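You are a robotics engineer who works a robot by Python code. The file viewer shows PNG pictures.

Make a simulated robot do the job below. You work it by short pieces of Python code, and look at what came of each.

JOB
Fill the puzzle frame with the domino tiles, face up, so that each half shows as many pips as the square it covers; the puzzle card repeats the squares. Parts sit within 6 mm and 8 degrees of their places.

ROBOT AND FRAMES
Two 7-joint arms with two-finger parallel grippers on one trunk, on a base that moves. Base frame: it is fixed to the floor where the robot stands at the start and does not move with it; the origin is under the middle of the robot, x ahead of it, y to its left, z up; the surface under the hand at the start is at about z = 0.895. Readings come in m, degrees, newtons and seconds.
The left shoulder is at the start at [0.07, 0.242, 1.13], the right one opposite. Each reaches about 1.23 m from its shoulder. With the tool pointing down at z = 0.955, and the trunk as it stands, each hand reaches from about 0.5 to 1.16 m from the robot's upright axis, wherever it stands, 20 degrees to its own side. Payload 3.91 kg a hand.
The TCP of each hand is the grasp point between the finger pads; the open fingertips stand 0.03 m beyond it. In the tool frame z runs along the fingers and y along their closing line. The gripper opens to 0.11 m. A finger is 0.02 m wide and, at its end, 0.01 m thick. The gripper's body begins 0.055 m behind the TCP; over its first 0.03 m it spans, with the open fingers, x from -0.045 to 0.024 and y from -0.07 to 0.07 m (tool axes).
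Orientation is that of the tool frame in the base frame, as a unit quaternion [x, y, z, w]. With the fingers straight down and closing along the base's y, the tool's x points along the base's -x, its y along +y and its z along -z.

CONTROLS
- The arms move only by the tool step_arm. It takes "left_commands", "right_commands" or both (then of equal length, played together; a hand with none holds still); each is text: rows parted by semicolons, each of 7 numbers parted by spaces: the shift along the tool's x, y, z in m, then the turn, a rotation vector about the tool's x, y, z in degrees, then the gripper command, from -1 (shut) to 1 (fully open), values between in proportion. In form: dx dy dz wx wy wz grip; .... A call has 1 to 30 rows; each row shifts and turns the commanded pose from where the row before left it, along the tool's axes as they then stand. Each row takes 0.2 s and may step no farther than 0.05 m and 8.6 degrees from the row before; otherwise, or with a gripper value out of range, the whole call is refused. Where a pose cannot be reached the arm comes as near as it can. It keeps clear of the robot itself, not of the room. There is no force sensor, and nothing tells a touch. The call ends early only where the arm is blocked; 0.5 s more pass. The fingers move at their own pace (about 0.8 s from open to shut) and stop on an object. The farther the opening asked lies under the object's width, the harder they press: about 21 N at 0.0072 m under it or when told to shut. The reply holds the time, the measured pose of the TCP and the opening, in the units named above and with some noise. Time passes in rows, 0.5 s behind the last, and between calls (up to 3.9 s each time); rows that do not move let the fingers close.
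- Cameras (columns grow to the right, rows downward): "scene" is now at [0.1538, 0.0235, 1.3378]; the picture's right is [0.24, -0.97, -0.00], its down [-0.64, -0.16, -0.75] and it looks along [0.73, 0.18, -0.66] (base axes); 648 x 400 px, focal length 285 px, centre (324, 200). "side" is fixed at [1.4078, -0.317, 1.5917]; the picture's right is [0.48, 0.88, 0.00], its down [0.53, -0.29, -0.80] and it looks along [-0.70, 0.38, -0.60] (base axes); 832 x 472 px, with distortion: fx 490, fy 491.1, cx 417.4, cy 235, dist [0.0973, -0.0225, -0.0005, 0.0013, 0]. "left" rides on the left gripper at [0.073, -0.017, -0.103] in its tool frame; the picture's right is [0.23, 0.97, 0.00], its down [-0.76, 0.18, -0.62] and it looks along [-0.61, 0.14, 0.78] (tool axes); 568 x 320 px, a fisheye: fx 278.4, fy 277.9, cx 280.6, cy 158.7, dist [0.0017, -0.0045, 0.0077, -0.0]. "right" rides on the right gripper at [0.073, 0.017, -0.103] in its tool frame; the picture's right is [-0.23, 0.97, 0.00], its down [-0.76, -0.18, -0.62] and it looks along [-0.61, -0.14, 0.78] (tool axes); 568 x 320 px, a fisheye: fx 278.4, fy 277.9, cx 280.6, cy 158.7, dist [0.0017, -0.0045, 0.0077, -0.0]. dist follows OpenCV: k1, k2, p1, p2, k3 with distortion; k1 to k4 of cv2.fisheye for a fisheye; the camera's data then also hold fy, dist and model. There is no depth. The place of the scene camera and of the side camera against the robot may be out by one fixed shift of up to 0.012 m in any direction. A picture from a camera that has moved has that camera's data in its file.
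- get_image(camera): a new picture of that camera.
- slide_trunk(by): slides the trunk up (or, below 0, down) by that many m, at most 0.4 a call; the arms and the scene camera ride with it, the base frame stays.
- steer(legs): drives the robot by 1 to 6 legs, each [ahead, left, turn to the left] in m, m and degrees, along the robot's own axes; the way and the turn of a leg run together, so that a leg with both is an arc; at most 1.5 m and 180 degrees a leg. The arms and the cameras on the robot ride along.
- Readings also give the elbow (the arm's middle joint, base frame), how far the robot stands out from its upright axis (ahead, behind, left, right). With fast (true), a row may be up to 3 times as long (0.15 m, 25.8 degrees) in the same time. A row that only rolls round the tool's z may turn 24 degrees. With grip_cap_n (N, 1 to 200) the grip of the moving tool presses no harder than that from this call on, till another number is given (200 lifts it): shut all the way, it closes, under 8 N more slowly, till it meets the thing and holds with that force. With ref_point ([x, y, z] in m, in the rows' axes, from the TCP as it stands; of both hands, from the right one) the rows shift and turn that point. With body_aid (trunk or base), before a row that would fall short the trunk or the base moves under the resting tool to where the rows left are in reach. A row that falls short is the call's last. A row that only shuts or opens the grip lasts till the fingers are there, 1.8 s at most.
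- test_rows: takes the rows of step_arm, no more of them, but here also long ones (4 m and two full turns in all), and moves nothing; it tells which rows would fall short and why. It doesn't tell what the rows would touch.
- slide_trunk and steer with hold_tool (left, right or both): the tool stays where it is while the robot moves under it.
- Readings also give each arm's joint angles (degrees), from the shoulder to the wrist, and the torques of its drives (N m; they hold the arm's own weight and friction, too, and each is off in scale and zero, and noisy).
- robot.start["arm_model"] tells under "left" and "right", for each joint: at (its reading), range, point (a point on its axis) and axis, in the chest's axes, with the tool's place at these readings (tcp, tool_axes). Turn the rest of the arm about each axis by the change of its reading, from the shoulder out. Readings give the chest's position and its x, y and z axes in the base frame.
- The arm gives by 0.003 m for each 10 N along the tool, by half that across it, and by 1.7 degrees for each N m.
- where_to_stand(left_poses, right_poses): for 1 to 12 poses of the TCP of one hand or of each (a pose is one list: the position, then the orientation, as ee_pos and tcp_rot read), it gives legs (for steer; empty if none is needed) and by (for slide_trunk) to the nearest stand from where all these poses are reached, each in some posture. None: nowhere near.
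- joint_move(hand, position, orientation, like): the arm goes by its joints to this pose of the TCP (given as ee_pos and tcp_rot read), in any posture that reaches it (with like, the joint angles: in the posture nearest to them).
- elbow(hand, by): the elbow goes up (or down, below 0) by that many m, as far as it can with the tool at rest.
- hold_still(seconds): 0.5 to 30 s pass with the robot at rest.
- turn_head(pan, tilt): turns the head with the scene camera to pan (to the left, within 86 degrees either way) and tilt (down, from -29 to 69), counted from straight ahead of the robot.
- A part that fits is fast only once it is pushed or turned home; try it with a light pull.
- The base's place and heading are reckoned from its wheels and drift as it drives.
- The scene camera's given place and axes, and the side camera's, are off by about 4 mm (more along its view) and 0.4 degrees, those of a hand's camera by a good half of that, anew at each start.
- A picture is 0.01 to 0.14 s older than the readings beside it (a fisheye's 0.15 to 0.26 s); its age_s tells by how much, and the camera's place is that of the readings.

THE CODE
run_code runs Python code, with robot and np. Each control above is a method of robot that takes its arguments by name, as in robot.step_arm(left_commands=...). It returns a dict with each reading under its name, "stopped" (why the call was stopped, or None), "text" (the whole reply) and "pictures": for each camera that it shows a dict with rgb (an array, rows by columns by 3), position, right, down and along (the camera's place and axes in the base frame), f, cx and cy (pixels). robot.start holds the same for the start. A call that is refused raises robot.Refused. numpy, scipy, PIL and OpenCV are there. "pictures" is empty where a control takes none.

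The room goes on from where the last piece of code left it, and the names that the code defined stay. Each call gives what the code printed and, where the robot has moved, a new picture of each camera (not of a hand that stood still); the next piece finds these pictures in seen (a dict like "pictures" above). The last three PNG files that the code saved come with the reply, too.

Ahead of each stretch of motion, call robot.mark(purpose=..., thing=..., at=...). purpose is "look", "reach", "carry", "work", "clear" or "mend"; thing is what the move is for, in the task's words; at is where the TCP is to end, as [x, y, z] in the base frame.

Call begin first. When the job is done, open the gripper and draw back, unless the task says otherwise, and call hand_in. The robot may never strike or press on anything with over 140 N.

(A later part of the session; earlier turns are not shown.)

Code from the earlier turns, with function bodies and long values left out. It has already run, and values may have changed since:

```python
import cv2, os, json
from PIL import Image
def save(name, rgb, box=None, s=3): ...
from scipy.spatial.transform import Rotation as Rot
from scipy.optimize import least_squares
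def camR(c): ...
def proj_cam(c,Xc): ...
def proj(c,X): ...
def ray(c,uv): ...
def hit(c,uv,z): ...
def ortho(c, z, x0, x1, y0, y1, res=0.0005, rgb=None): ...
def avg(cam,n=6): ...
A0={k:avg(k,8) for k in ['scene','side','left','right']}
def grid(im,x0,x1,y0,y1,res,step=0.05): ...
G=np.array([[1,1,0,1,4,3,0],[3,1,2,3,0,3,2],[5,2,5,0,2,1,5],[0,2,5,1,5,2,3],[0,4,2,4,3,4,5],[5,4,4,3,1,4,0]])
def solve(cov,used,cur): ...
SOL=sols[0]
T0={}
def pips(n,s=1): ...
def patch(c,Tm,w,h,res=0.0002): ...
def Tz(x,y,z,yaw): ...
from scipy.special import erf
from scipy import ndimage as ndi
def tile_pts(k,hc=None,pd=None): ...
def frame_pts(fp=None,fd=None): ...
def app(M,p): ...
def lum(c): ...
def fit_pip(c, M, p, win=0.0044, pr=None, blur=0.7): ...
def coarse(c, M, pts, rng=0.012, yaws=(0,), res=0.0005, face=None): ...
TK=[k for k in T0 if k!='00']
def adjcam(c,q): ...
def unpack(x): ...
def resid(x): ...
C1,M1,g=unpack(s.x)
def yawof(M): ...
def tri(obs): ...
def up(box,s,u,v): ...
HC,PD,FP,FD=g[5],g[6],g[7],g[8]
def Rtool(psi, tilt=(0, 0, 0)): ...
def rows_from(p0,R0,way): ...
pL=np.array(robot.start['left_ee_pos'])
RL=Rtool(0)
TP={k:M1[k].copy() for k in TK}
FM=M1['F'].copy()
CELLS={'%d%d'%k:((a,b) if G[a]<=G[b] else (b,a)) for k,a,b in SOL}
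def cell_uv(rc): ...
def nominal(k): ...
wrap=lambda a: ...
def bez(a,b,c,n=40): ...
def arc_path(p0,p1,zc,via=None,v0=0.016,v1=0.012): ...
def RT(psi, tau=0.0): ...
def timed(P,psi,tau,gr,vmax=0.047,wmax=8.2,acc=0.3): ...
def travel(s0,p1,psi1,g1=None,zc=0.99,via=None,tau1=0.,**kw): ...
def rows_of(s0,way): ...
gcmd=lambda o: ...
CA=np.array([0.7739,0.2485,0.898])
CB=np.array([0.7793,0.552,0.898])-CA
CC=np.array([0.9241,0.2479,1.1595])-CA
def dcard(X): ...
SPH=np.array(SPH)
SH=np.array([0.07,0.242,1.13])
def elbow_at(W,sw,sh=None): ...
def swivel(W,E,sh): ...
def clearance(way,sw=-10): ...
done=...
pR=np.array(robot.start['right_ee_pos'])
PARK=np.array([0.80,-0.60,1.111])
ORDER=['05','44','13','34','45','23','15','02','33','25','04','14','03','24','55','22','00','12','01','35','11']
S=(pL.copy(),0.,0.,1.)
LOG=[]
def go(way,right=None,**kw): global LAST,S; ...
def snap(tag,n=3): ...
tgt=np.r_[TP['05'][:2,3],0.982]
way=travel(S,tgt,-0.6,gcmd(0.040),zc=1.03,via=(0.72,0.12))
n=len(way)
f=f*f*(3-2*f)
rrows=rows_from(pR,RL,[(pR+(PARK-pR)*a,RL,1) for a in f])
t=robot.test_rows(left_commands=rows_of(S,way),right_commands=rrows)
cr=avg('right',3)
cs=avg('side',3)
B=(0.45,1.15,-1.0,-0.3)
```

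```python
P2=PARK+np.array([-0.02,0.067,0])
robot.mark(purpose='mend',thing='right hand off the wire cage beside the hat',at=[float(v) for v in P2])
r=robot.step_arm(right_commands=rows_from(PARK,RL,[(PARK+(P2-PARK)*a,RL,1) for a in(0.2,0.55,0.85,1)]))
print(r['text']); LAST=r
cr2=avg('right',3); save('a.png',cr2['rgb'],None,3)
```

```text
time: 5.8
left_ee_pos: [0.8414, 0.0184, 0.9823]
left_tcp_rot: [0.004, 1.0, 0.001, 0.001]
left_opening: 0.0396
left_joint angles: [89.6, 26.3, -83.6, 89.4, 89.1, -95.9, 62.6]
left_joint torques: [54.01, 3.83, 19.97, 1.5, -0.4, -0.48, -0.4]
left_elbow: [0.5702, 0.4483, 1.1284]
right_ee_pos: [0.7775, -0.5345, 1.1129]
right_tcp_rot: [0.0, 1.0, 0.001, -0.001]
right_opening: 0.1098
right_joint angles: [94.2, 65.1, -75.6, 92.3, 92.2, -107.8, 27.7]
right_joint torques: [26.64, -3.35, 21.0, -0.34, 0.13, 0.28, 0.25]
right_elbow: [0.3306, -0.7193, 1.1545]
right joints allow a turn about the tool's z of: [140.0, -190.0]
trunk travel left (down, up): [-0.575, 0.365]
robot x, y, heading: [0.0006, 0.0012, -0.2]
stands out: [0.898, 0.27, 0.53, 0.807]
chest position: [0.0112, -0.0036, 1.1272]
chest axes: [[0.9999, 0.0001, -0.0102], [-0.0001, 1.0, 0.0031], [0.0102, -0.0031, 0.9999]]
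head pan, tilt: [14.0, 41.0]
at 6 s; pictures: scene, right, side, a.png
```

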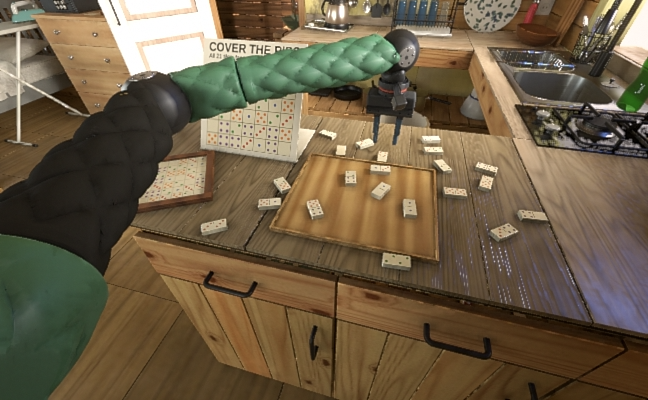

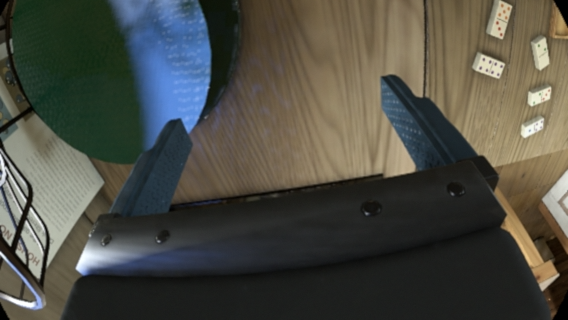

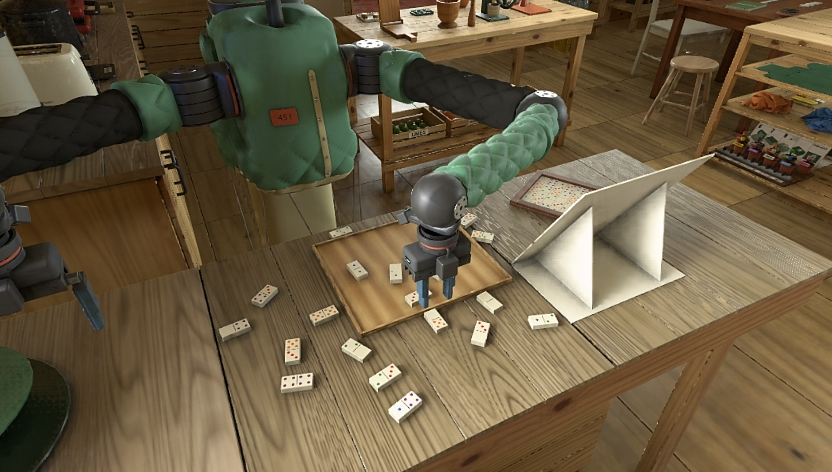

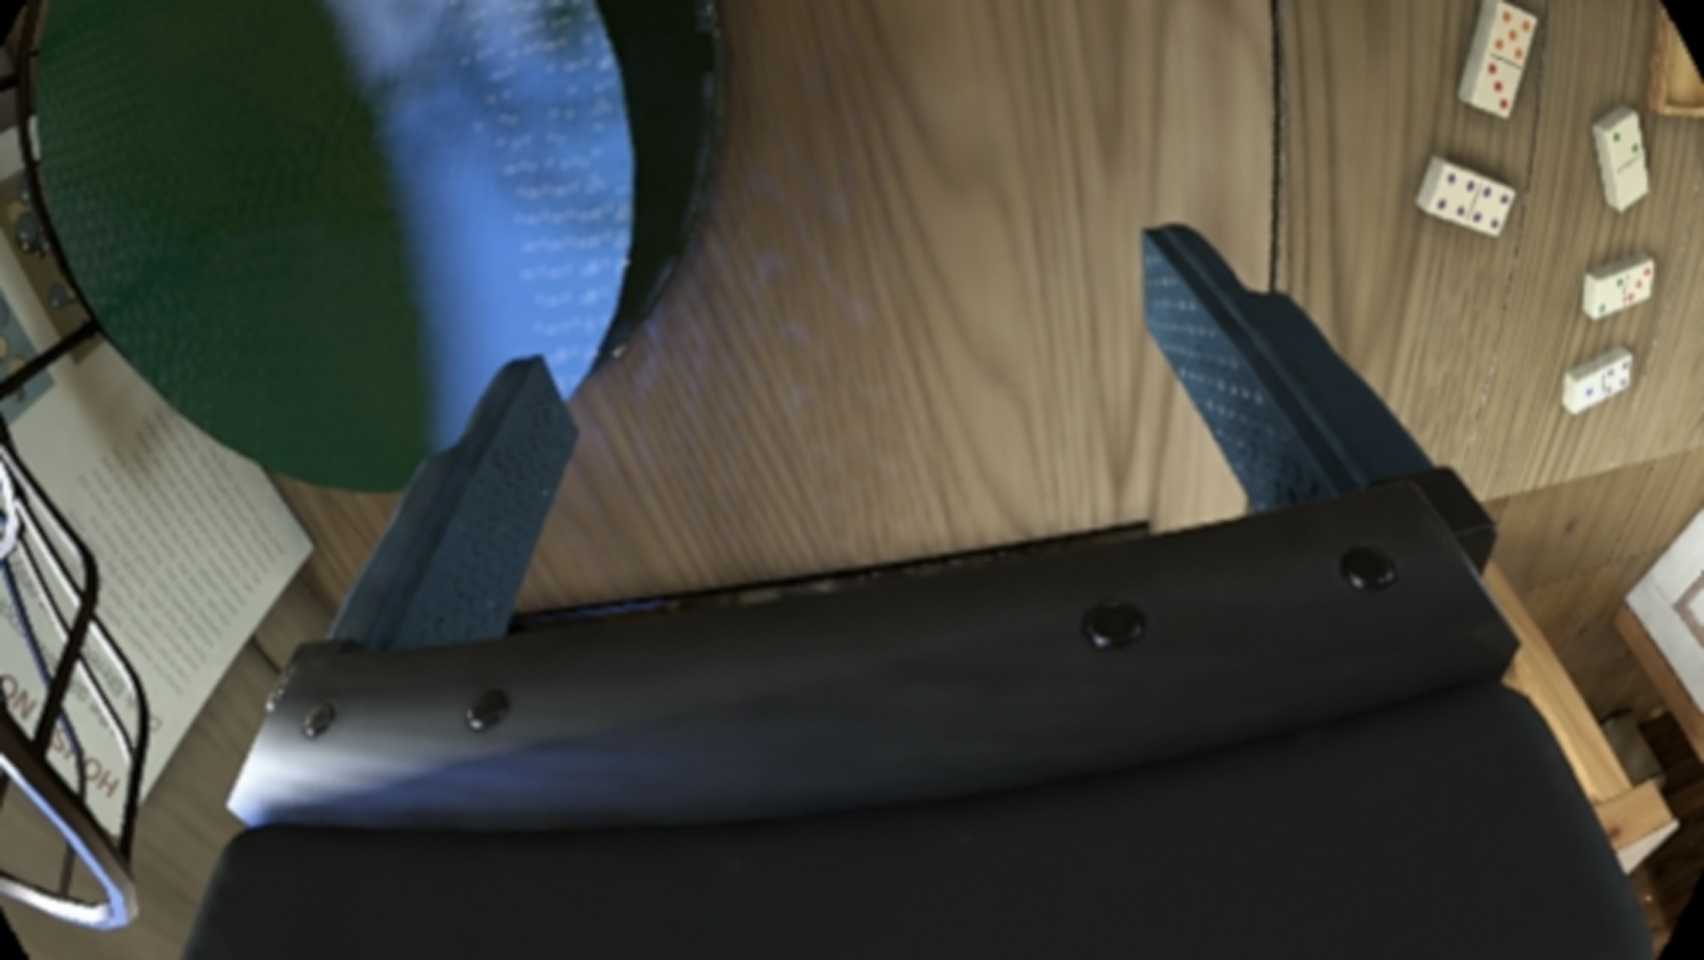

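```python
c=snap('hover05b',4); print(c['position'],LOG[0]['position'],camR(c)@camR(LOG[0]).T)
def pnp(c,M,pts,uv,prior=None):
    def mk(q):
        Mm=M.copy(); Mm[:3,:3]=Rot.from_rotvec(q[3:]).as_matrix()@M[:3,:3]; Mm[:3,3]+=q[:3]; return Mm
    def res(q): return np.r_[((proj(c,app(mk(q),pts))-uv)/0.1).ravel(),q/np.array(prior)]
    s=least_squares(res,np.zeros(6),x_scale=1e-3); return mk(s.x),s.fun[:-6]*0.1
ims=[]
for k in ['05','23','02','12']:
    pts=tile_pts(k); sc,M=coarse(c,TP[k],pts,0.008,(-3,-1.5,0,1.5,3),face=(0.054,0.029))
    o=[(p,fit_pip(c,M,p)) for p in pts]; o=[(p,r[0]) for p,r in o if r]
    M,e=pnp(c,M,np.array([a for a,b in o]),np.array([b for a,b in o]),[.01,.01,.003,.003,.003,.1])
    print(k,M[:3,3],TP[k][:3,3],yawof(M),e.round(2))
    p=patch(c,M,0.08,0.05,0.0001)
    cv2.rectangle(p,(150,125),(650,375),(255,0,255),1); ims.append(p)
Image.fromarray(np.vstack([np.hstack(ims[:2]),np.hstack(ims[2:])])).save('a.png')
# nominal finger outline
def toolM(c):
    M=np.eye(4); M[:3,:3]=Rot.from_quat(c['quat']).as_matrix(); M[:3,3]=c['ee']; return M
A0['left'].update(ee=pL,quat=np.array(robot.start['left_tcp_rot']),open=0.1101)
for d in (A0['left'],LOG[0],c):
    Mt=toolM(d); print((d['position']-Mt[:3,3])@Mt[:3,:3],(camR(d)@Mt[:3,:3]).ravel())
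save('b.png',c['rgb'],(180,30,400,220),7)
save('c.png',A0['left']['rgb'],(90,60,460,230),4.5)
```

```text
[0.7675 0.0029 1.0849] [0.7668 0.0029 1.0856] [[ 1.     -0.0018 -0.0018]
 [ 0.0018  1.     -0.0015]
 [ 0.0018  0.0015  1.    ]]
05 [0.844  0.0207 0.9071] [0.8426 0.0198 0.9064] 0.1959074950725389 [-0.06 -0.    0.   -0.03  0.02 -0.04 -0.04  0.03  0.08  0.04]
23 [ 0.9157 -0.1191  0.9068] [ 0.9136 -0.1202  0.9065] 100.78014147943334 [-0.01 -0.06  0.01  0.03 -0.03  0.07  0.01 -0.04  0.03  0.  ]
02 [ 0.8389 -0.139   0.9071] [ 0.8369 -0.1404  0.9066] -153.28769317142218 [ 0.01  0.   -0.01 -0.  ]
12 [0.9395 0.1996 0.9073] [0.9389 0.199  0.906 ] 70.54937849397795 [-0.01  0.03  0.01  0.03 -0.   -0.07]
[ 0.0755 -0.0166 -0.1021] [ 0.2261  0.9741 -0.0013 -0.7616  0.1759 -0.6237 -0.6073  0.142   0.7817]
[ 0.0744 -0.0168 -0.1022] [ 0.2252  0.9743  0.0004 -0.7639  0.1768 -0.6206 -0.6047  0.1395  0.7841]
[ 0.0736 -0.0159 -0.1028] [ 0.2277  0.9737  0.0001 -0.7626  0.1784 -0.6218 -0.6055  0.1415  0.7832]
at 6 s; pictures: a.png, b.png, c.png
```

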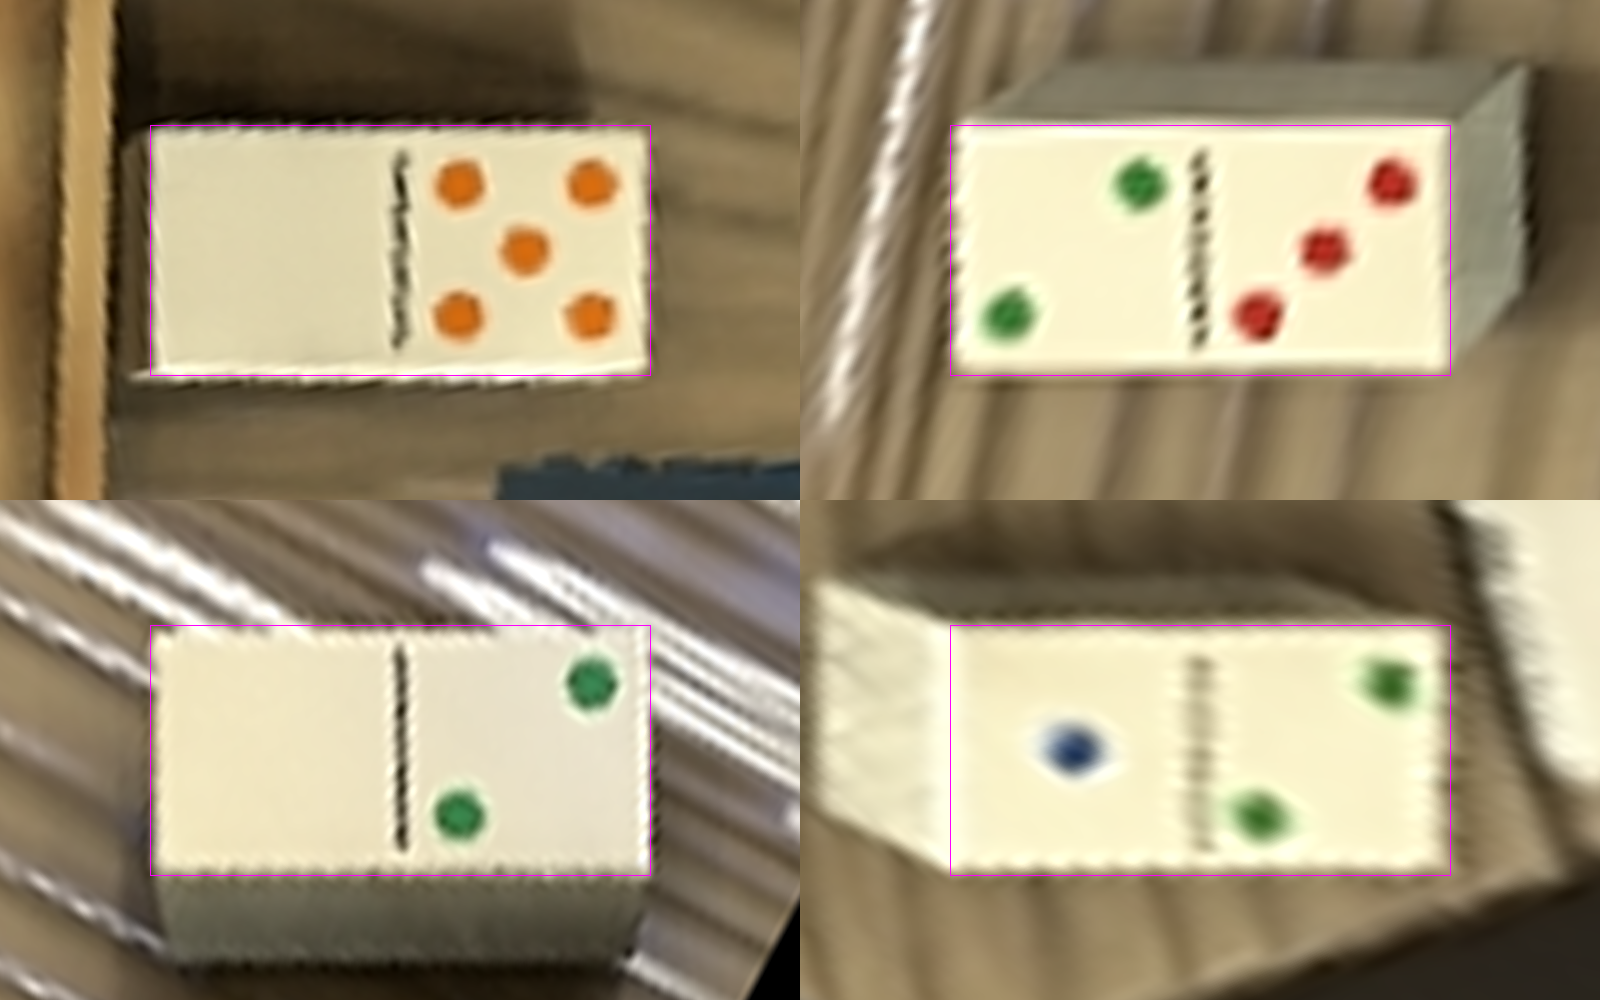

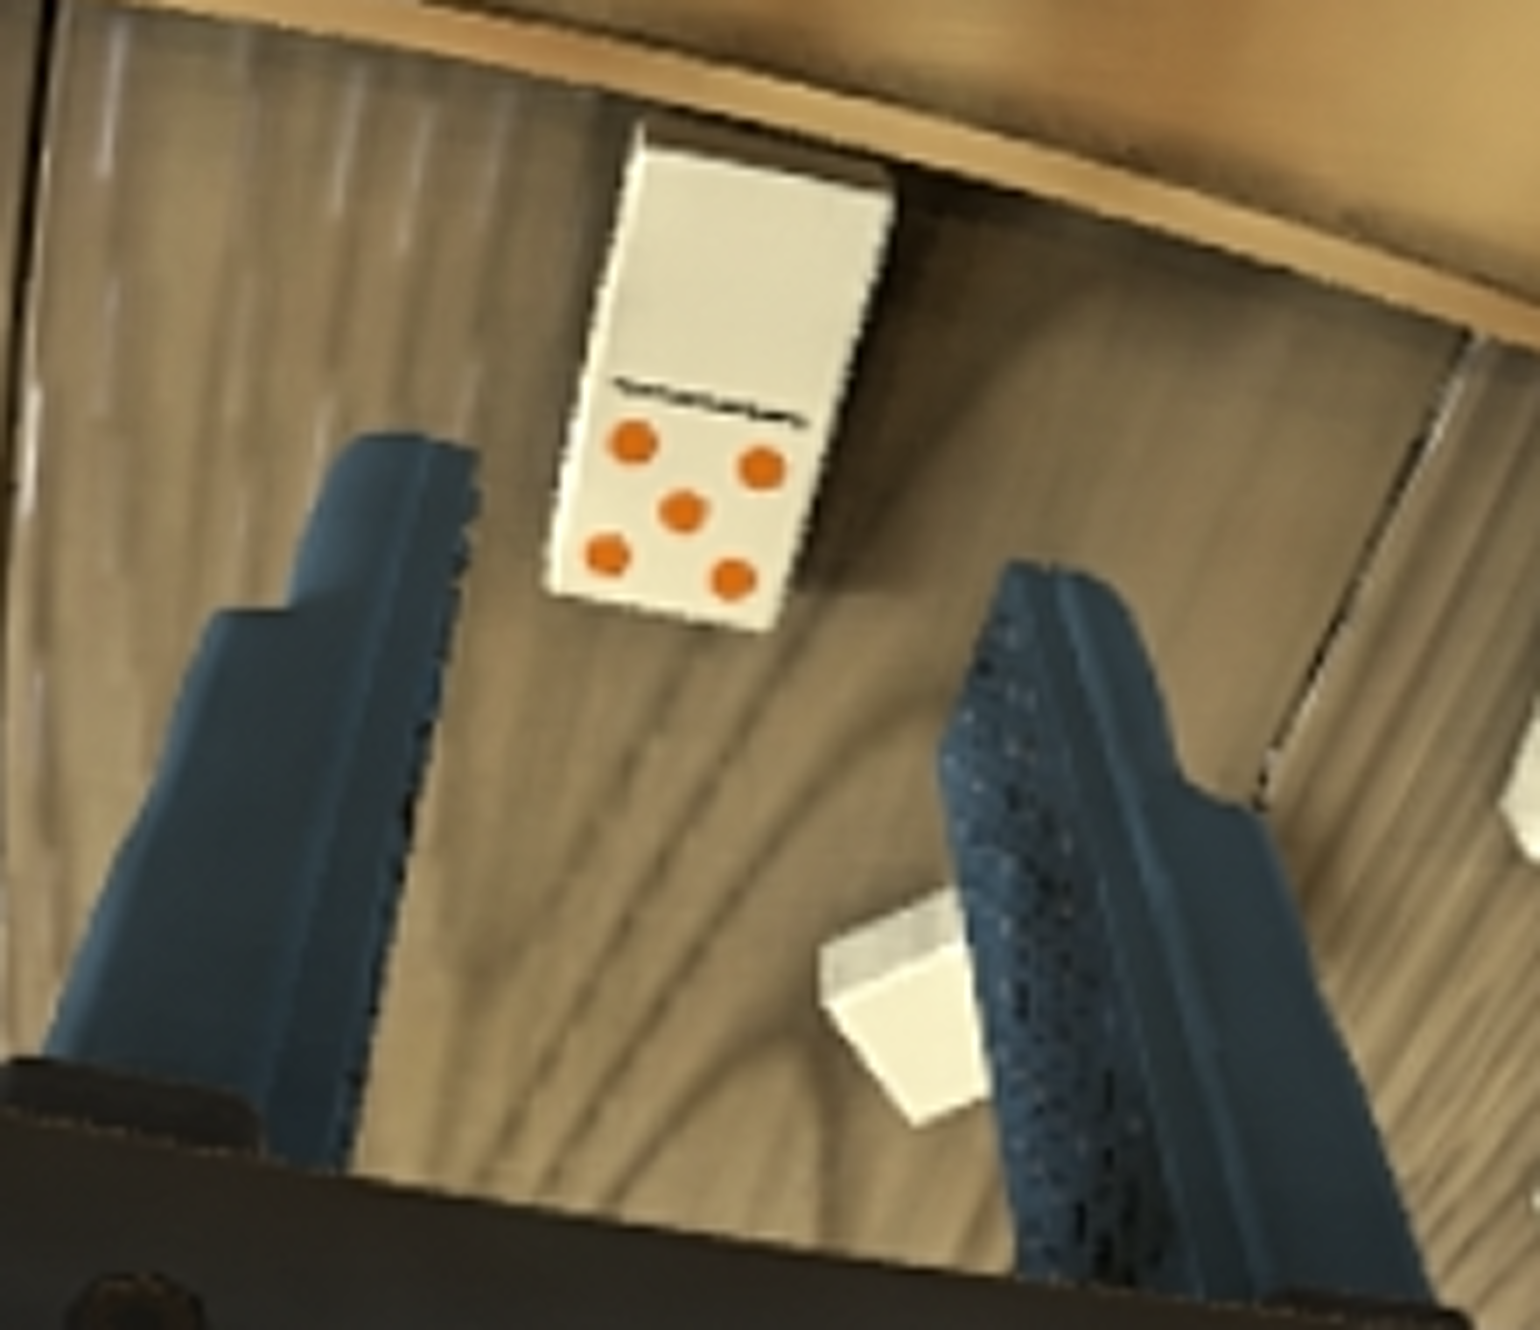

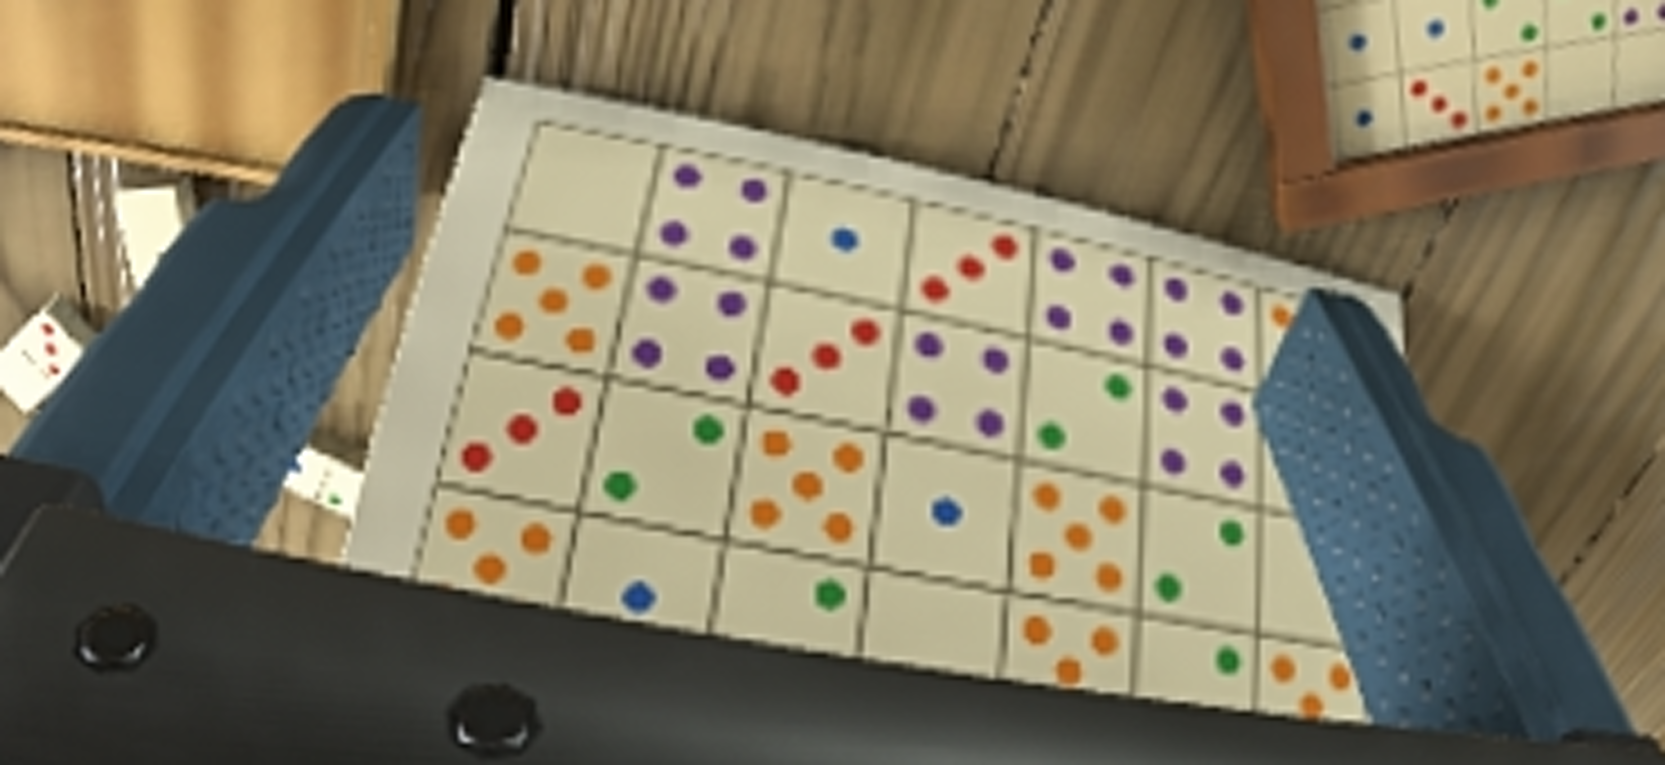

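```python
K0={k:c[k] for k in('f','fy','cx','cy','dist','model')}
Rn=np.mean([camR(d)@toolM(d)[:3,:3] for d in (A0['left'],LOG[0],LOG[1])],0); u_,_,v_=np.linalg.svd(Rn); Rn=u_@v_
pn=np.array([0.073,-0.017,-0.103])
def cam_at(p,R,rgbsrc=None):
    d=dict(K0); d['position']=np.array(p); d['right'],d['down'],d['along']=R
    if rgbsrc is not None: d['rgb']=rgbsrc['rgb']; d['lum']=lum(rgbsrc)
    return d
fo=[((.01,-.05505,.03),up((90,60),4.5,420,104)),((-.01,-.05505,.03),up((90,60),4.5,417,240)),((.01,.05505,.03),up((90,60),4.5,1313,290)),((-.01,.05505,.03),up((90,60),4.5,1256,401)),
((.01,-.0198,.03),up((180,30),7,477,452)),((.01,.0198,.03),up((180,30),7,1010,563)),((-.01,.0198,.03),up((180,30),7,938,762))]
def fres(q):
    d=cam_at(pn+q[:3],Rn@Rot.from_rotvec(q[3:6]).as_matrix().T)
    X=np.array([a for a,b in fo]); X[:,0]*=1+q[6]; X[:,1]+=np.sign(X[:,1])*q[7]
    return np.r_[((proj(d,X)-np.array([b for a,b in fo]))/0.3).ravel(),q[:3]/0.003,q[3:6]/0.005,q[6]/0.05,q[7]/0.0005]
s=least_squares(fres,np.zeros(8),x_scale=1e-3); print(s.x[:3]*1000,np.degrees(s.x[3:6]),s.x[6:],(s.fun[:14]*.3).round(2)); print(np.sqrt(np.diag(np.linalg.inv(s.jac.T@s.jac)))*1000)
HEp=pn+s.x[:3]; HER=Rn@Rot.from_rotvec(s.x[3:6]).as_matrix().T
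def edge_off(c,M,a,b,nrm,rng=0.002,pol=0,n=25,step=0.00005,chan=None):
    # offset (along nrm, object frame) of the strongest step across the segment a-b
    t=np.linspace(0,1,n)[:,None]; base=np.array(a)*(1-t)+np.array(b)*t; o=np.arange(-rng,rng+1e-9,step)
    X=base[None]+o[:,None,None]*np.array(nrm); uv=proj(c,app(M,X))
    L=lum(c) if chan is None else chan
    if uv[...,0].min()<1 or uv[...,1].min()<1 or uv[...,0].max()>L.shape[1]-2 or uv[...,1].max()>L.shape[0]-2: return None
    pr=ndi.map_coordinates(L,[uv[...,1],uv[...,0]],order=1).mean(1); gd=ndi.gaussian_filter1d(pr,0.00025/step,order=1,mode='nearest')/step*1e-3
    sg=np.abs(gd) if pol==0 else pol*gd; i=int(sg.argmax())
    if i<3 or i>len(o)-4: return None
    w=np.clip(sg-0.5*sg[i],0,None); lab,_=ndi.label(w>0); w=w*(lab==lab[i])
    return float((w*o).sum()/w.sum()),float(gd[i])
for k in ['05','23','02']:
    pts=tile_pts(k); sc,M=coarse(c,TP[k],pts,0.008,(-3,-1.5,0,1.5,3),face=(0.054,0.029))
    o=[(p,fit_pip(c,M,p)) for p in pts]; o=[(p,r[0]) for p,r in o if r]
    M,e=pnp(c,M,np.array([a for a,b in o]),np.array([b for a,b in o]),[.01,.01,.003,.003,.003,.1])
    for nm,a,b,n in [('+u',(.025,-.01,0),(.025,.01,0),(1,0,0)),('-u',(-.025,-.01,0),(-.025,.01,0),(-1,0,0)),('+v',(-.02,.0125,0),(.02,.0125,0),(0,1,0)),('-v',(-.02,-.0125,0),(.02,-.0125,0),(0,-1,0))]:
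        r=edge_off(c,M,a,b,n); print(k,nm,r and (round(r[0]*1000,2),round(r[1])),end='; ')
    if k=='23': print('H',edge_off(c,M,(-.02,.0125,-.012),(.0,.0125,-.012),(0,0,-1),0.004),edge_off(c,M,(.025,-.01,-.012),(.025,.01,-.012),(0,0,-1),0.004))
    if k=='02': print('H',edge_off(c,M,(-.02,-.0125,-.012),(.02,-.0125,-.012),(0,0,-1),0.004))
    print()
```

```text
[ 0.5241 -0.2751  1.4044] [ 0.3071 -0.111   0.1417] [-0.0606  0.0008] [ 0.19  0.16 -0.57  0.14 -0.29 -0.17 -0.09  0.62  0.36 -0.05  0.   -0.08  0.31 -0.6 ]
[0.6826 0.6159 0.5995 3.4384 4.7183 2.1412 8.2846 0.1542]
05 +u (-0.46, -85); 05 -u (-0.09, -121); 05 +v (-0.24, -120); 05 -v (0.43, -129); 
23 +u (-0.55, -43); 23 -u (-0.38, -81); 23 +v (0.19, -73); 23 -v (-0.56, -55); H (-0.001398197664391579, -7.092400550842285) (-0.000762609626064312, -40.25627136230469)

02 +u (-0.1, -112); 02 -u (-0.47, -90); 02 +v (-0.43, -53); 02 -v (-0.32, -62); H (-0.0009284768658579324, -25.776092529296875)
at 6 s; pictures: none, as the robot has not moved
```

```python
HEp=HEp+np.array([0,0,-0.0005]); TH=0.011; HC=0.0125; PD=0.0066; FD=0.0066; FP=0.0255; TL,TW=0.0248,0.0123; RIMH=0.005; RIMM=0.0; RIMW=0.018
def SM(S):
    M=np.eye(4); M[:3,:3]=RT(S[1],S[2]); M[:3,3]=S[0]; return M
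def ccam(c):
    Mt=SM(c['S']); d=cam_at(app(Mt,HEp),HER@Mt[:3,:3].T,c); d['Mt']=Mt; d['open']=c['open']; return d
def Tr(x,y,z):
    M=np.eye(4); M[:3,3]=x,y,z; return M
def hand_boxes(d):
    Mt=d['Mt']; o=d['open']/2; b=[(Mt@Tr(0,0,-.08),np.array([.0255,.07,.026]))]
    for s in(-1,1):
        b+=[(Mt@Tr(0,s*(o+.005),0),np.array([.0105,.0058,.0305])),(Mt@Tr(0,s*(o+.008),-.027),np.array([.0105,.0088,.033]))]
    return b
def tile_box(M): return (M@Tr(0,0,-TH/2),np.array([.025,.0125,TH/2]))
def rim_boxes(F):
    a,b=3.5*FP+RIMM,3*FP+RIMM
    return [(F@Tr(s*(a+RIMW/2),0,RIMH/2),np.array([RIMW/2,b+RIMW,RIMH/2])) for s in(-1,1)]+[(F@Tr(0,s*(b+RIMW/2),RIMH/2),np.array([a+RIMW,RIMW/2,RIMH/2])) for s in(-1,1)]
def visible(d,X,boxes):
    X=np.atleast_2d(X); ok=np.ones(len(X),bool)
    for M,h in boxes:
        o=(d['position']-M[:3,3])@M[:3,:3]; e=(X-M[:3,3])@M[:3,:3]-o; e=np.where(np.abs(e)<1e-12,1e-12,e)
        t1=(-h-o)/e; t2=(h-o)/e; tn=np.minimum(t1,t2).max(1); tf=np.maximum(t1,t2).min(1)
        ok&=~((tn<tf)&(tn<0.998)&(tf>0))
    uv=proj(d,X); return ok&(uv[:,0]>1)&(uv[:,1]>1)&(uv[:,0]<566)&(uv[:,1]<318)
RING=np.array([(np.cos(a),np.sin(a),0) for a in np.arange(8)*np.pi/4])
def pip_obs(d,M,pts,boxes,qmax=0.12):
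    o=[]
    for i,p in enumerate(pts):
        if visible(d,app(M,p+RING*0.0037),boxes).all():
            r=fit_pip(d,M,p,win=0.004,pr=0.0025)
            if r and r[1]<qmax: o.append(('p',p,r[0],i))
    return o
def line_obs(d,M,boxes):
    o=[]; L=lum(d)
    for v0,v1 in((-.009,-.003),(-.003,.003),(.003,.009)):
        if not visible(d,app(M,[(u,v,0) for u in(-.0025,.0025) for v in(v0,v1)]),boxes).all(): continue
        us=np.arange(-.0025,.00251,.00005); vs=np.linspace(v0,v1,25); U,V=np.meshgrid(us,vs,indexing='ij'); uv=proj(d,app(M,np.stack([U,V,0*U],-1)))
        pr=ndi.map_coordinates(L,[uv[...,1],uv[...,0]],order=1).mean(1); bg=np.median(np.r_[pr[:15],pr[-15:]]); w=bg-pr
        if w.max()<20 or not 10<w.argmax()<90: continue
        w=np.clip(w-0.3*w.max(),0,None); u=(w*us).sum()/w.sum(); p=np.array([0,(v0+v1)/2,0])
        o.append(('l',p,proj(d,app(M,p+[u,0,0])),np.array([1.,0,0])))
    return o
def edges_obs(d,M,boxes,rng=0.0015):
    o=[]; segs=[]
    for s in(-1,1):
        segs+=[((s*TL,a,0),(s*TL,a+.01,0),(s,0,0)) for a in(-.0105,.0005)]+[((a,s*TW,0),(a+.01,s*TW,0),(0,s,0)) for a in(-.023,-.012,.002,.013)]
    for a,b,n in segs:
        a,b,n=map(lambda v:np.array(v,float),(a,b,n))
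        if not visible(d,app(M,[q+t*n for q in(a,b) for t in(-rng,rng)]),boxes).all(): continue
        r=edge_off(d,M,a,b,n,rng,-1)
        if r and r[1]<-25: o.append(('e',(a+b)/2,proj(d,app(M,(a+b)/2+r[0]*n)),n))
    return o
SIG={'p':0.08,'l':0.00012,'e':0.00025}
def obs_res(d,M,obs):
    r=[]; P=[o for o in obs if o[0]=='p']; E=[o for o in obs if o[0]!='p']
    if P: r.append(((proj(d,app(M,np.array([o[1] for o in P])))-np.array([o[2] for o in P]))/SIG['p']).ravel())
    if E:
        dd=ray(d,[o[2] for o in E])@M[:3,:3]; oo=(d['position']-M[:3,3])@M[:3,:3]; pp=np.array([o[1] for o in E])
        X=oo+dd*((pp[:,2]-oo[2])/dd[:,2])[:,None]
        r.append(((X-pp)*np.array([o[3] for o in E])).sum(1)/np.array([SIG[o[0]] for o in E]))
    return np.concatenate(r) if r else np.zeros(0)
def dM(M,q):
    D=np.eye(4); D[:3,:3]=Rot.from_rotvec(q[3:]).as_matrix(); D[:3,3]=q[:3]; return M@D
def fit_obj(d,M,Mp,obs,sig):
    s=least_squares(lambda q:np.r_[obs_res(d,dM(Mp,q),obs),q/np.array(sig)],np.r_[(np.linalg.inv(Mp)@M)[:3,3],Rot.from_matrix(Mp[:3,:3].T@M[:3,:3]).as_rotvec()],x_scale=1e-3,loss='soft_l1',f_scale=1.5)
    return dM(Mp,s.x),s
def fit_tile(d,k,Mp,boxes,sig,search=0.008,edges=True):
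    M=Mp
    if search: sc,M=coarse(d,Mp,tile_pts(k) if k!='00' else np.array([[9.,9,0]]),search,(-4,-2,0,2,4),face=(0.054,0.029))
    for it in range(3):
        obs=pip_obs(d,M,tile_pts(k),boxes)+line_obs(d,M,boxes)+(edges_obs(d,M,boxes) if edges else [])
        M,s=fit_obj(d,M,Mp,obs,sig)
    sd=np.sqrt(np.diag(np.linalg.inv(s.jac.T@s.jac)))
    return M,obs,s.fun[:-6],sd
def desc(obs,res): return ' '.join('%s%d'%(t,sum(o[0]==t for o in obs)) for t in'ple')+' rms %.2f'%np.sqrt(np.mean(res**2))
def draw(d,tiles,obs=(),box=(120,0,460,230),s=4,F=None):
    im=cv2.resize(d['rgb'],None,fx=s,fy=s,interpolation=cv2.INTER_CUBIC); f=lambda uv:np.round(((np.asarray(uv)+.5)*s-.5)*16).astype(np.int32)
    def poly(M,a,b,z,col):
        cs=np.array([(a,b,z),(-a,b,z),(-a,-b,z),(a,-b,z),(a,b,z)]); X=np.vstack([np.linspace(cs[i],cs[i+1],20) for i in range(4)])
        cv2.polylines(im,[f(proj(d,app(M,X)))],False,col,1,cv2.LINE_AA,4)
    for M in tiles: poly(M,.025,.0125,0,(255,0,255))
    if F is not None: poly(F,3.5*FP+RIMM,3*FP+RIMM,RIMH,(0,255,0)); poly(F,3.5*FP+RIMM,3*FP+RIMM,0,(0,255,255))
    for o in obs: cv2.circle(im,tuple(int(v) for v in f(o[2])),32,(0,255,255),-1,cv2.LINE_AA,4)
    return im[box[1]*s:box[3]*s,box[0]*s:box[2]*s]
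d=ccam(c); M,obs,res,sd=fit_tile(d,'05',TP['05'],hand_boxes(d),[.01,.01,.002,.003,.003,.1])
print(M[:3,3],yawof(M),desc(obs,res),sd*1000); print(res.round(1))
Image.fromarray(draw(d,[M],obs)).save('a.png')
DEPTH=0.004
def line_to(s0,p1,psi1,n=5,g=None,lat=0.6,tau1=None):
    p0,psi0,tau0,g0=s0; out=[]; sm=lambda a:(lambda b:b*b*(3-2*b))(min(1,a)); tau1=tau0 if tau1 is None else tau1
    for i in range(1,n+1):
        a=sm(i/n); b=sm(i/n/lat); out.append((np.r_[p0[:2]+(p1[:2]-p0[:2])*b,p0[2]+(p1[2]-p0[2])*a],psi0+(psi1-psi0)*b,tau0+(tau1-tau0)*b,g0 if g is None else g))
    return out
if np.linalg.norm(M[:3,3]-TP['05'][:3,3])<0.004:
    tgt=M[:3,3]+[0,0,0.03-DEPTH]; way=line_to(S,tgt,yawof(M),5); way.append((*way[-1][:3],-1.))
    robot.mark(purpose='reach',thing='domino tile 0-5',at=[float(v) for v in tgt])
    go(way,grip_cap_n=10); c=snap('grip05')
    d=ccam(c); M2,obs,res,sd=fit_tile(d,'05',M,hand_boxes(d),[.003,.003,.003,.01,.01,.05],search=0)
    H=np.linalg.inv(d['Mt'])@M2; print(M2[:3,3],yawof(M2),desc(obs,res),sd*1000); print(H); print(res.round(1))
    Image.fromarray(draw(d,[M2],obs,(190,20,390,200),7)).save('b.png')
```

```text
[0.8454 0.0193 0.9065] 0.05723476407634561 p5 l3 e12 rms 0.99 [0.223  0.071  0.4666 2.9231 2.9649 3.1218]
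[-0.4  0.  -0.2 -0.2  0.  -0.9 -1.4 -0.   0.5  0.4  0.2  0.3  0.  -0.1  0.4  1.5  2.2  2.6  1.9 -1.3 -0.9  0.5  0.2 -0.1 -0.8]
rows 6 t 8.6 stop None cmd [0.8454 0.0193 0.9325] 0.1 err mm [-2.9  0.6  1.4] deg [ 0.11  0.11 -0.06] open 0.0242
   elbow [0.5688, 0.449, 1.0998] sw -4 q [86.5, 26.2, -84.5, 89.1, 86.5, -93.6, 62.6] chest [0.0112, -0.0036, 1.1272]
[0.8451 0.0189 0.9071] 0.4791282912986866 p1 l3 e5 rms 0.61 [0.4972 0.1699 0.8589 9.2319 9.8731 5.0452]
[[-0.9999  0.0074 -0.0109  0.0002]
 [ 0.0074  1.      0.0013 -0.0004]
 [ 0.0109  0.0012 -0.9999  0.0254]
 [ 0.      0.      0.      1.    ]]
[-0.   0.1  0.1  0.3  0.7  0.4  0.4  0.7 -1.4  0.7]
at 9 s; pictures: scene, left, side, a.png, b.png
```

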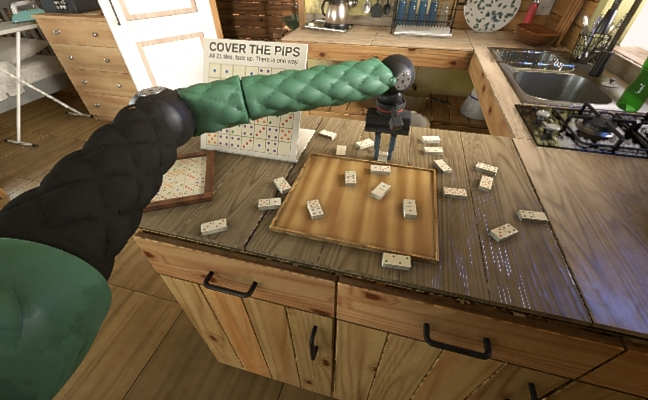

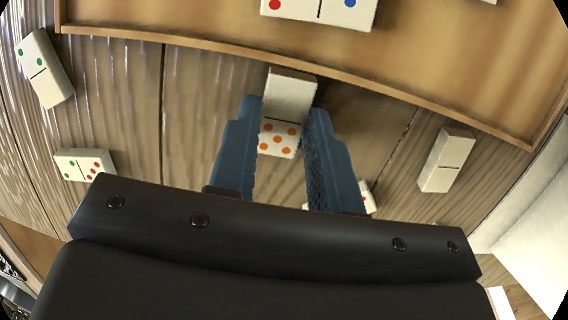

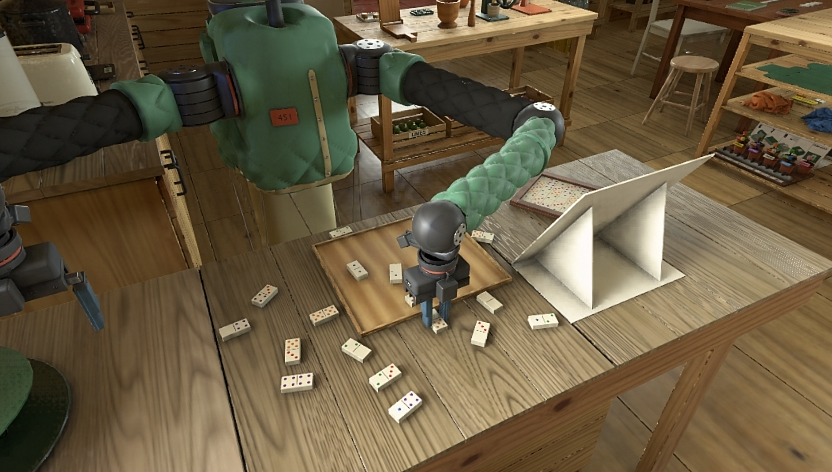

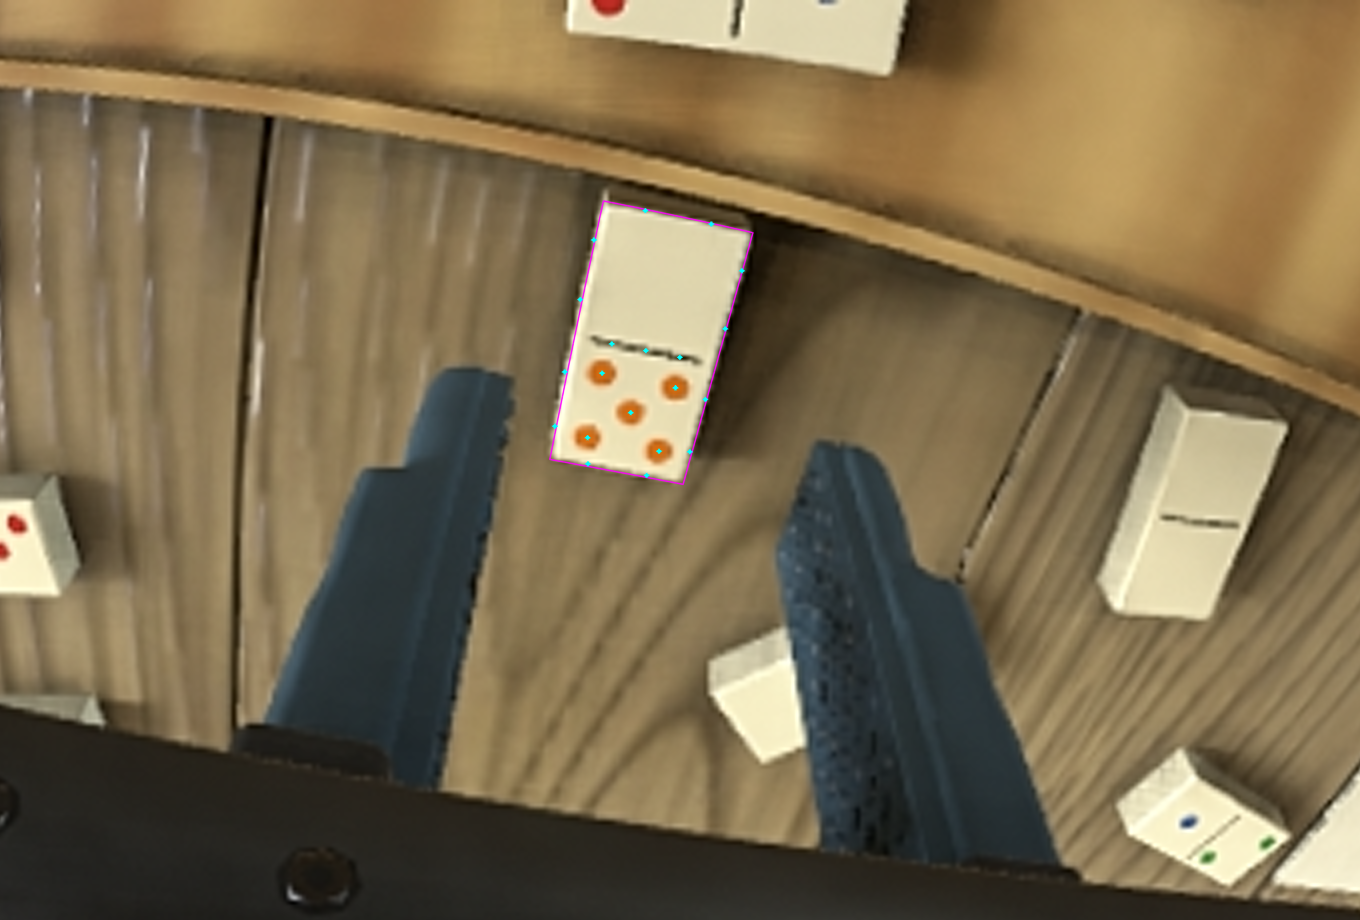

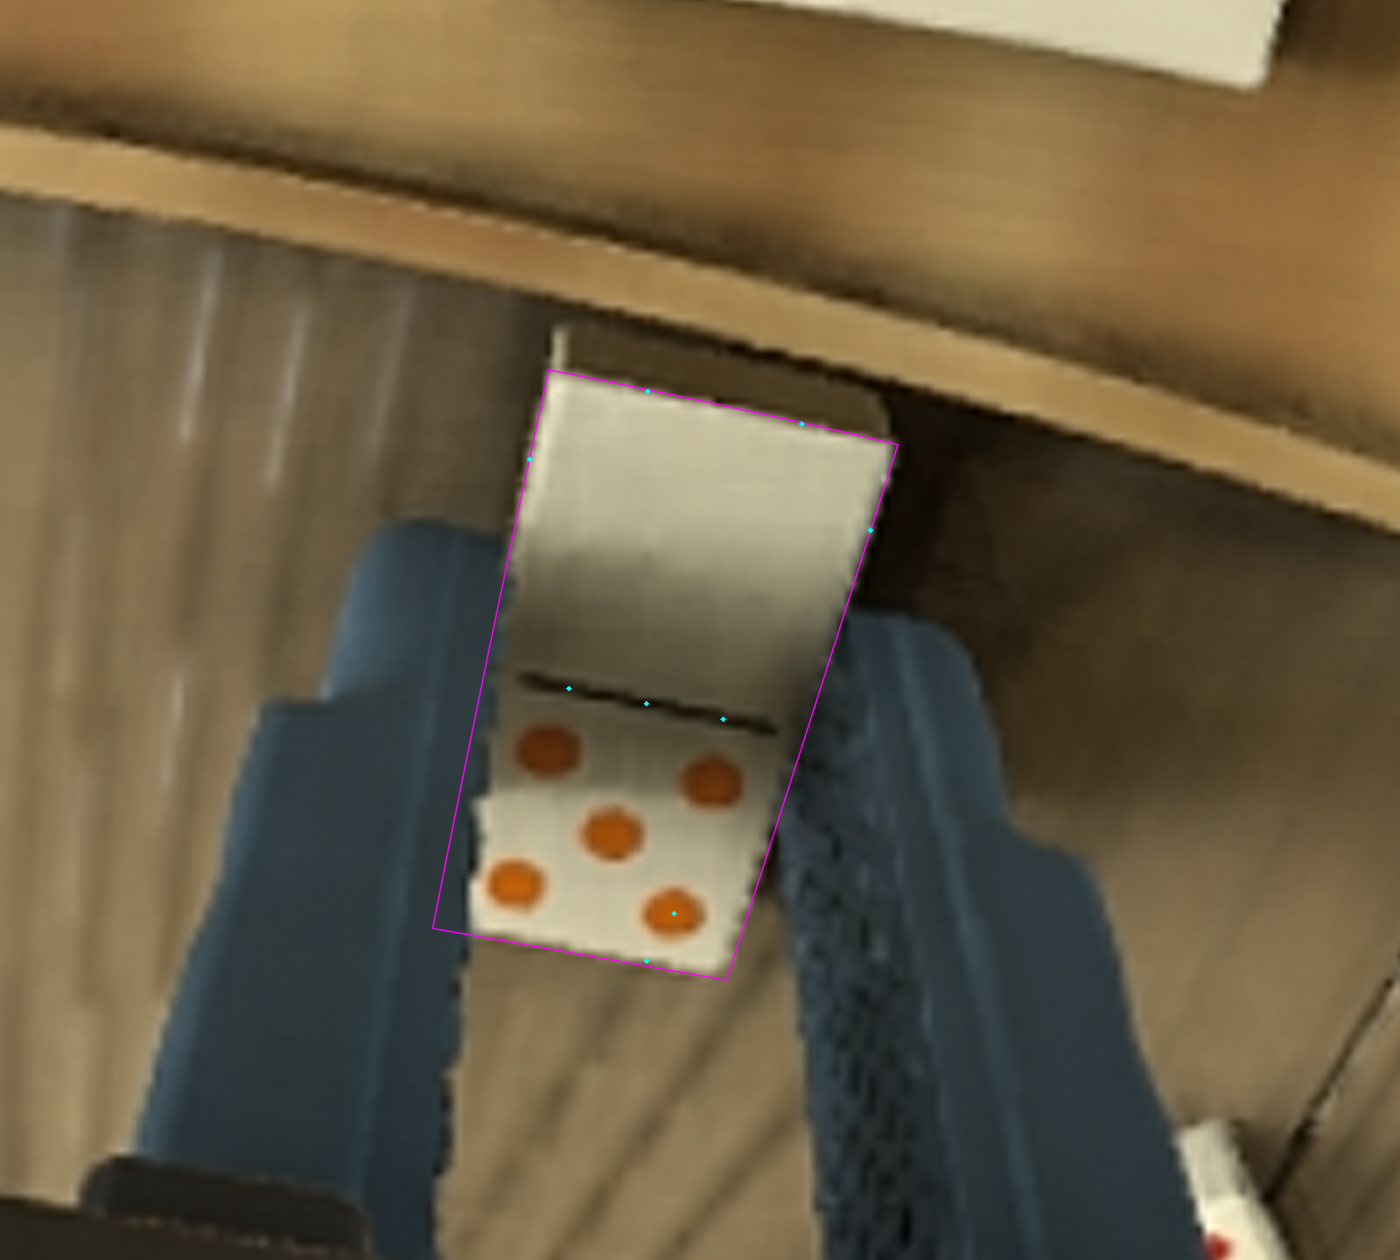

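```python
def fit_pip(c,M,p,win=0.004,pr=0.0025,blur=0.6):
    L=lum(c); u0=proj(c,app(M,p)); e=1e-4
    J=np.stack([(proj(c,app(M,p+np.array(d)))-u0)/e for d in([e,0,0],[0,e,0])],1); Ji=np.linalg.inv(J)
    rad=int(np.ceil(np.abs(J).sum(1).max()*win))+2; u=u0.copy(); kk=0.5
    for it in range(4):
        ci=np.round(u).astype(int)
        if ci[0]<2 or ci[1]<2 or ci[0]>L.shape[1]-3 or ci[1]>L.shape[0]-3: return None
        X,Y=np.meshgrid(np.arange(max(0,ci[0]-rad),min(L.shape[1],ci[0]+rad+1)),np.arange(max(0,ci[1]-rad),min(L.shape[0],ci[1]+rad+1)))
        px=np.c_[X.ravel(),Y.ravel()].astype(float); val=L[Y.ravel(),X.ravel()]
        dd=np.linalg.norm((px-u)@Ji.T,axis=1); w=np.clip((win-dd)/(0.2*win),0,1); m=w>0
        if m.sum()<10: return None
        px=px[m]; val=val[m]; w=np.sqrt(w[m]); Bm=np.c_[np.ones(len(px)),(px-u)/rad]
        def res(q,full=False):
            dd=(px-q[:2])@Ji.T; r=np.linalg.norm(dd,axis=1)+1e-9; g=np.linalg.norm((dd/r[:,None])@Ji,axis=1)+1e-9
            disc=.5*(1+erf((pr-r)/g/(blur*1.414)))
            A=(Bm if it else Bm[:,:1])*((1-q[2]*disc)*w)[:,None]; co=np.linalg.lstsq(A,val*w,rcond=None)[0]; r=A@co-val*w
            return (r,co) if full else r
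        s=least_squares(res,np.r_[u,kk],method='lm',max_nfev=60)
        if np.linalg.norm(Ji@(s.x[:2]-u0))>0.004: return None
        done=np.linalg.norm(s.x[:2]-u)<0.1 and it>0; u=s.x[:2]; kk=s.x[2]
        if done: break
    r,co=res(s.x,True)
    if kk<0.15: return None
    return u,np.sqrt(np.sum(r**2)/np.sum(w**2))/(co[0]*kk),kk
def hand_boxes(d):
    Mt=d['Mt']; o=d['open']/2; b=[(Mt@Tr(0,0,-.08),np.array([.0255,.07,.026]))]
    for s in(-1,1):
        b+=[(Mt@Tr(0,s*(o+.0053),0),np.array([.0103,.0054,.0305])),(Mt@Tr(0,s*(o+.0085),-.027),np.array([.0103,.0086,.033]))]
    return b
def pip_obs(d,M,pts,boxes,qmax=0.2):
    o=[]
    for i,p in enumerate(pts):
        if visible(d,app(M,p+RING*0.0036),boxes).all():
            r=fit_pip(d,M,p)
            if r and r[1]<qmax: o.append(('p',p,r[0],i))
    return o
print([ (lambda r: r and np.round(r[1:],2))(fit_pip(d,M2,p)) for p in tile_pts('05')])
M2,obs,res,sd=fit_tile(d,'05',M,hand_boxes(d),[.003,.003,.003,.01,.01,.05],search=0)
H=np.linalg.inv(d['Mt'])@M2; print(M2[:3,3],yawof(M2),desc(obs,res),sd*1000); print(H); print(res.round(1))
nm=nominal('05'); goal=FM@Tz(nm[0],nm[1],TH,np.radians(nm[2])); tgt=np.r_[goal[:2,3],0.962]
way=travel(S,tgt,yawof(goal),zc=0.99,via=(0.66,0.15)); print(tgt,len(way),clearance(way,-10))
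t=robot.test_rows(left_commands=rows_of(S,way)); print(t['text'])
if 'every row' in t['text'] and min(clearance(way,-10))>0.02:
    robot.mark(purpose='carry',thing='domino tile 0-5',at=[float(tgt[0]),float(tgt[1]),0.939])
    go(way); c=snap('over05'); save('a.png',c['rgb'],None,3)
```

```text
[array([0.06, 0.44]), array([0.14, 0.42]), array([0.15, 0.44]), array([0.11, 0.45]), array([0.07, 0.45])]
[0.8456 0.0191 0.9062] 0.23583050696217017 p4 l3 e5 rms 0.77 [0.3105 0.0811 0.5246 7.5141 6.8285 3.5533]
[[-1.      0.0031  0.0017 -0.0003]
 [ 0.0031  1.      0.0061 -0.0002]
 [-0.0016  0.0061 -1.      0.0264]
 [ 0.      0.      0.      1.    ]]
[ 0.5 -0.4  0.3  0.7 -0.9 -0.3 -0.1 -0.1  0.   0.3  0.5  0.6  0.8  1.8 -1.7  0.5]
[0.533  0.5362 0.962 ] 18 (0.078, 0.098)
every row is in reach
rows 18 t 13.1 stop None cmd [0.533  0.5362 0.962 ] -61.5 err mm [-0.3 -1.   1.5] deg [0.06 0.1  0.12] open 0.0242
   elbow [0.0927, 0.7836, 1.132] sw -1 q [81.9, 91.7, -78.5, 125.8, 92.0, -92.4, -27.2] chest [0.0068, 0.0005, 1.1277]
at 13 s; pictures: scene, left, side, a.png
```

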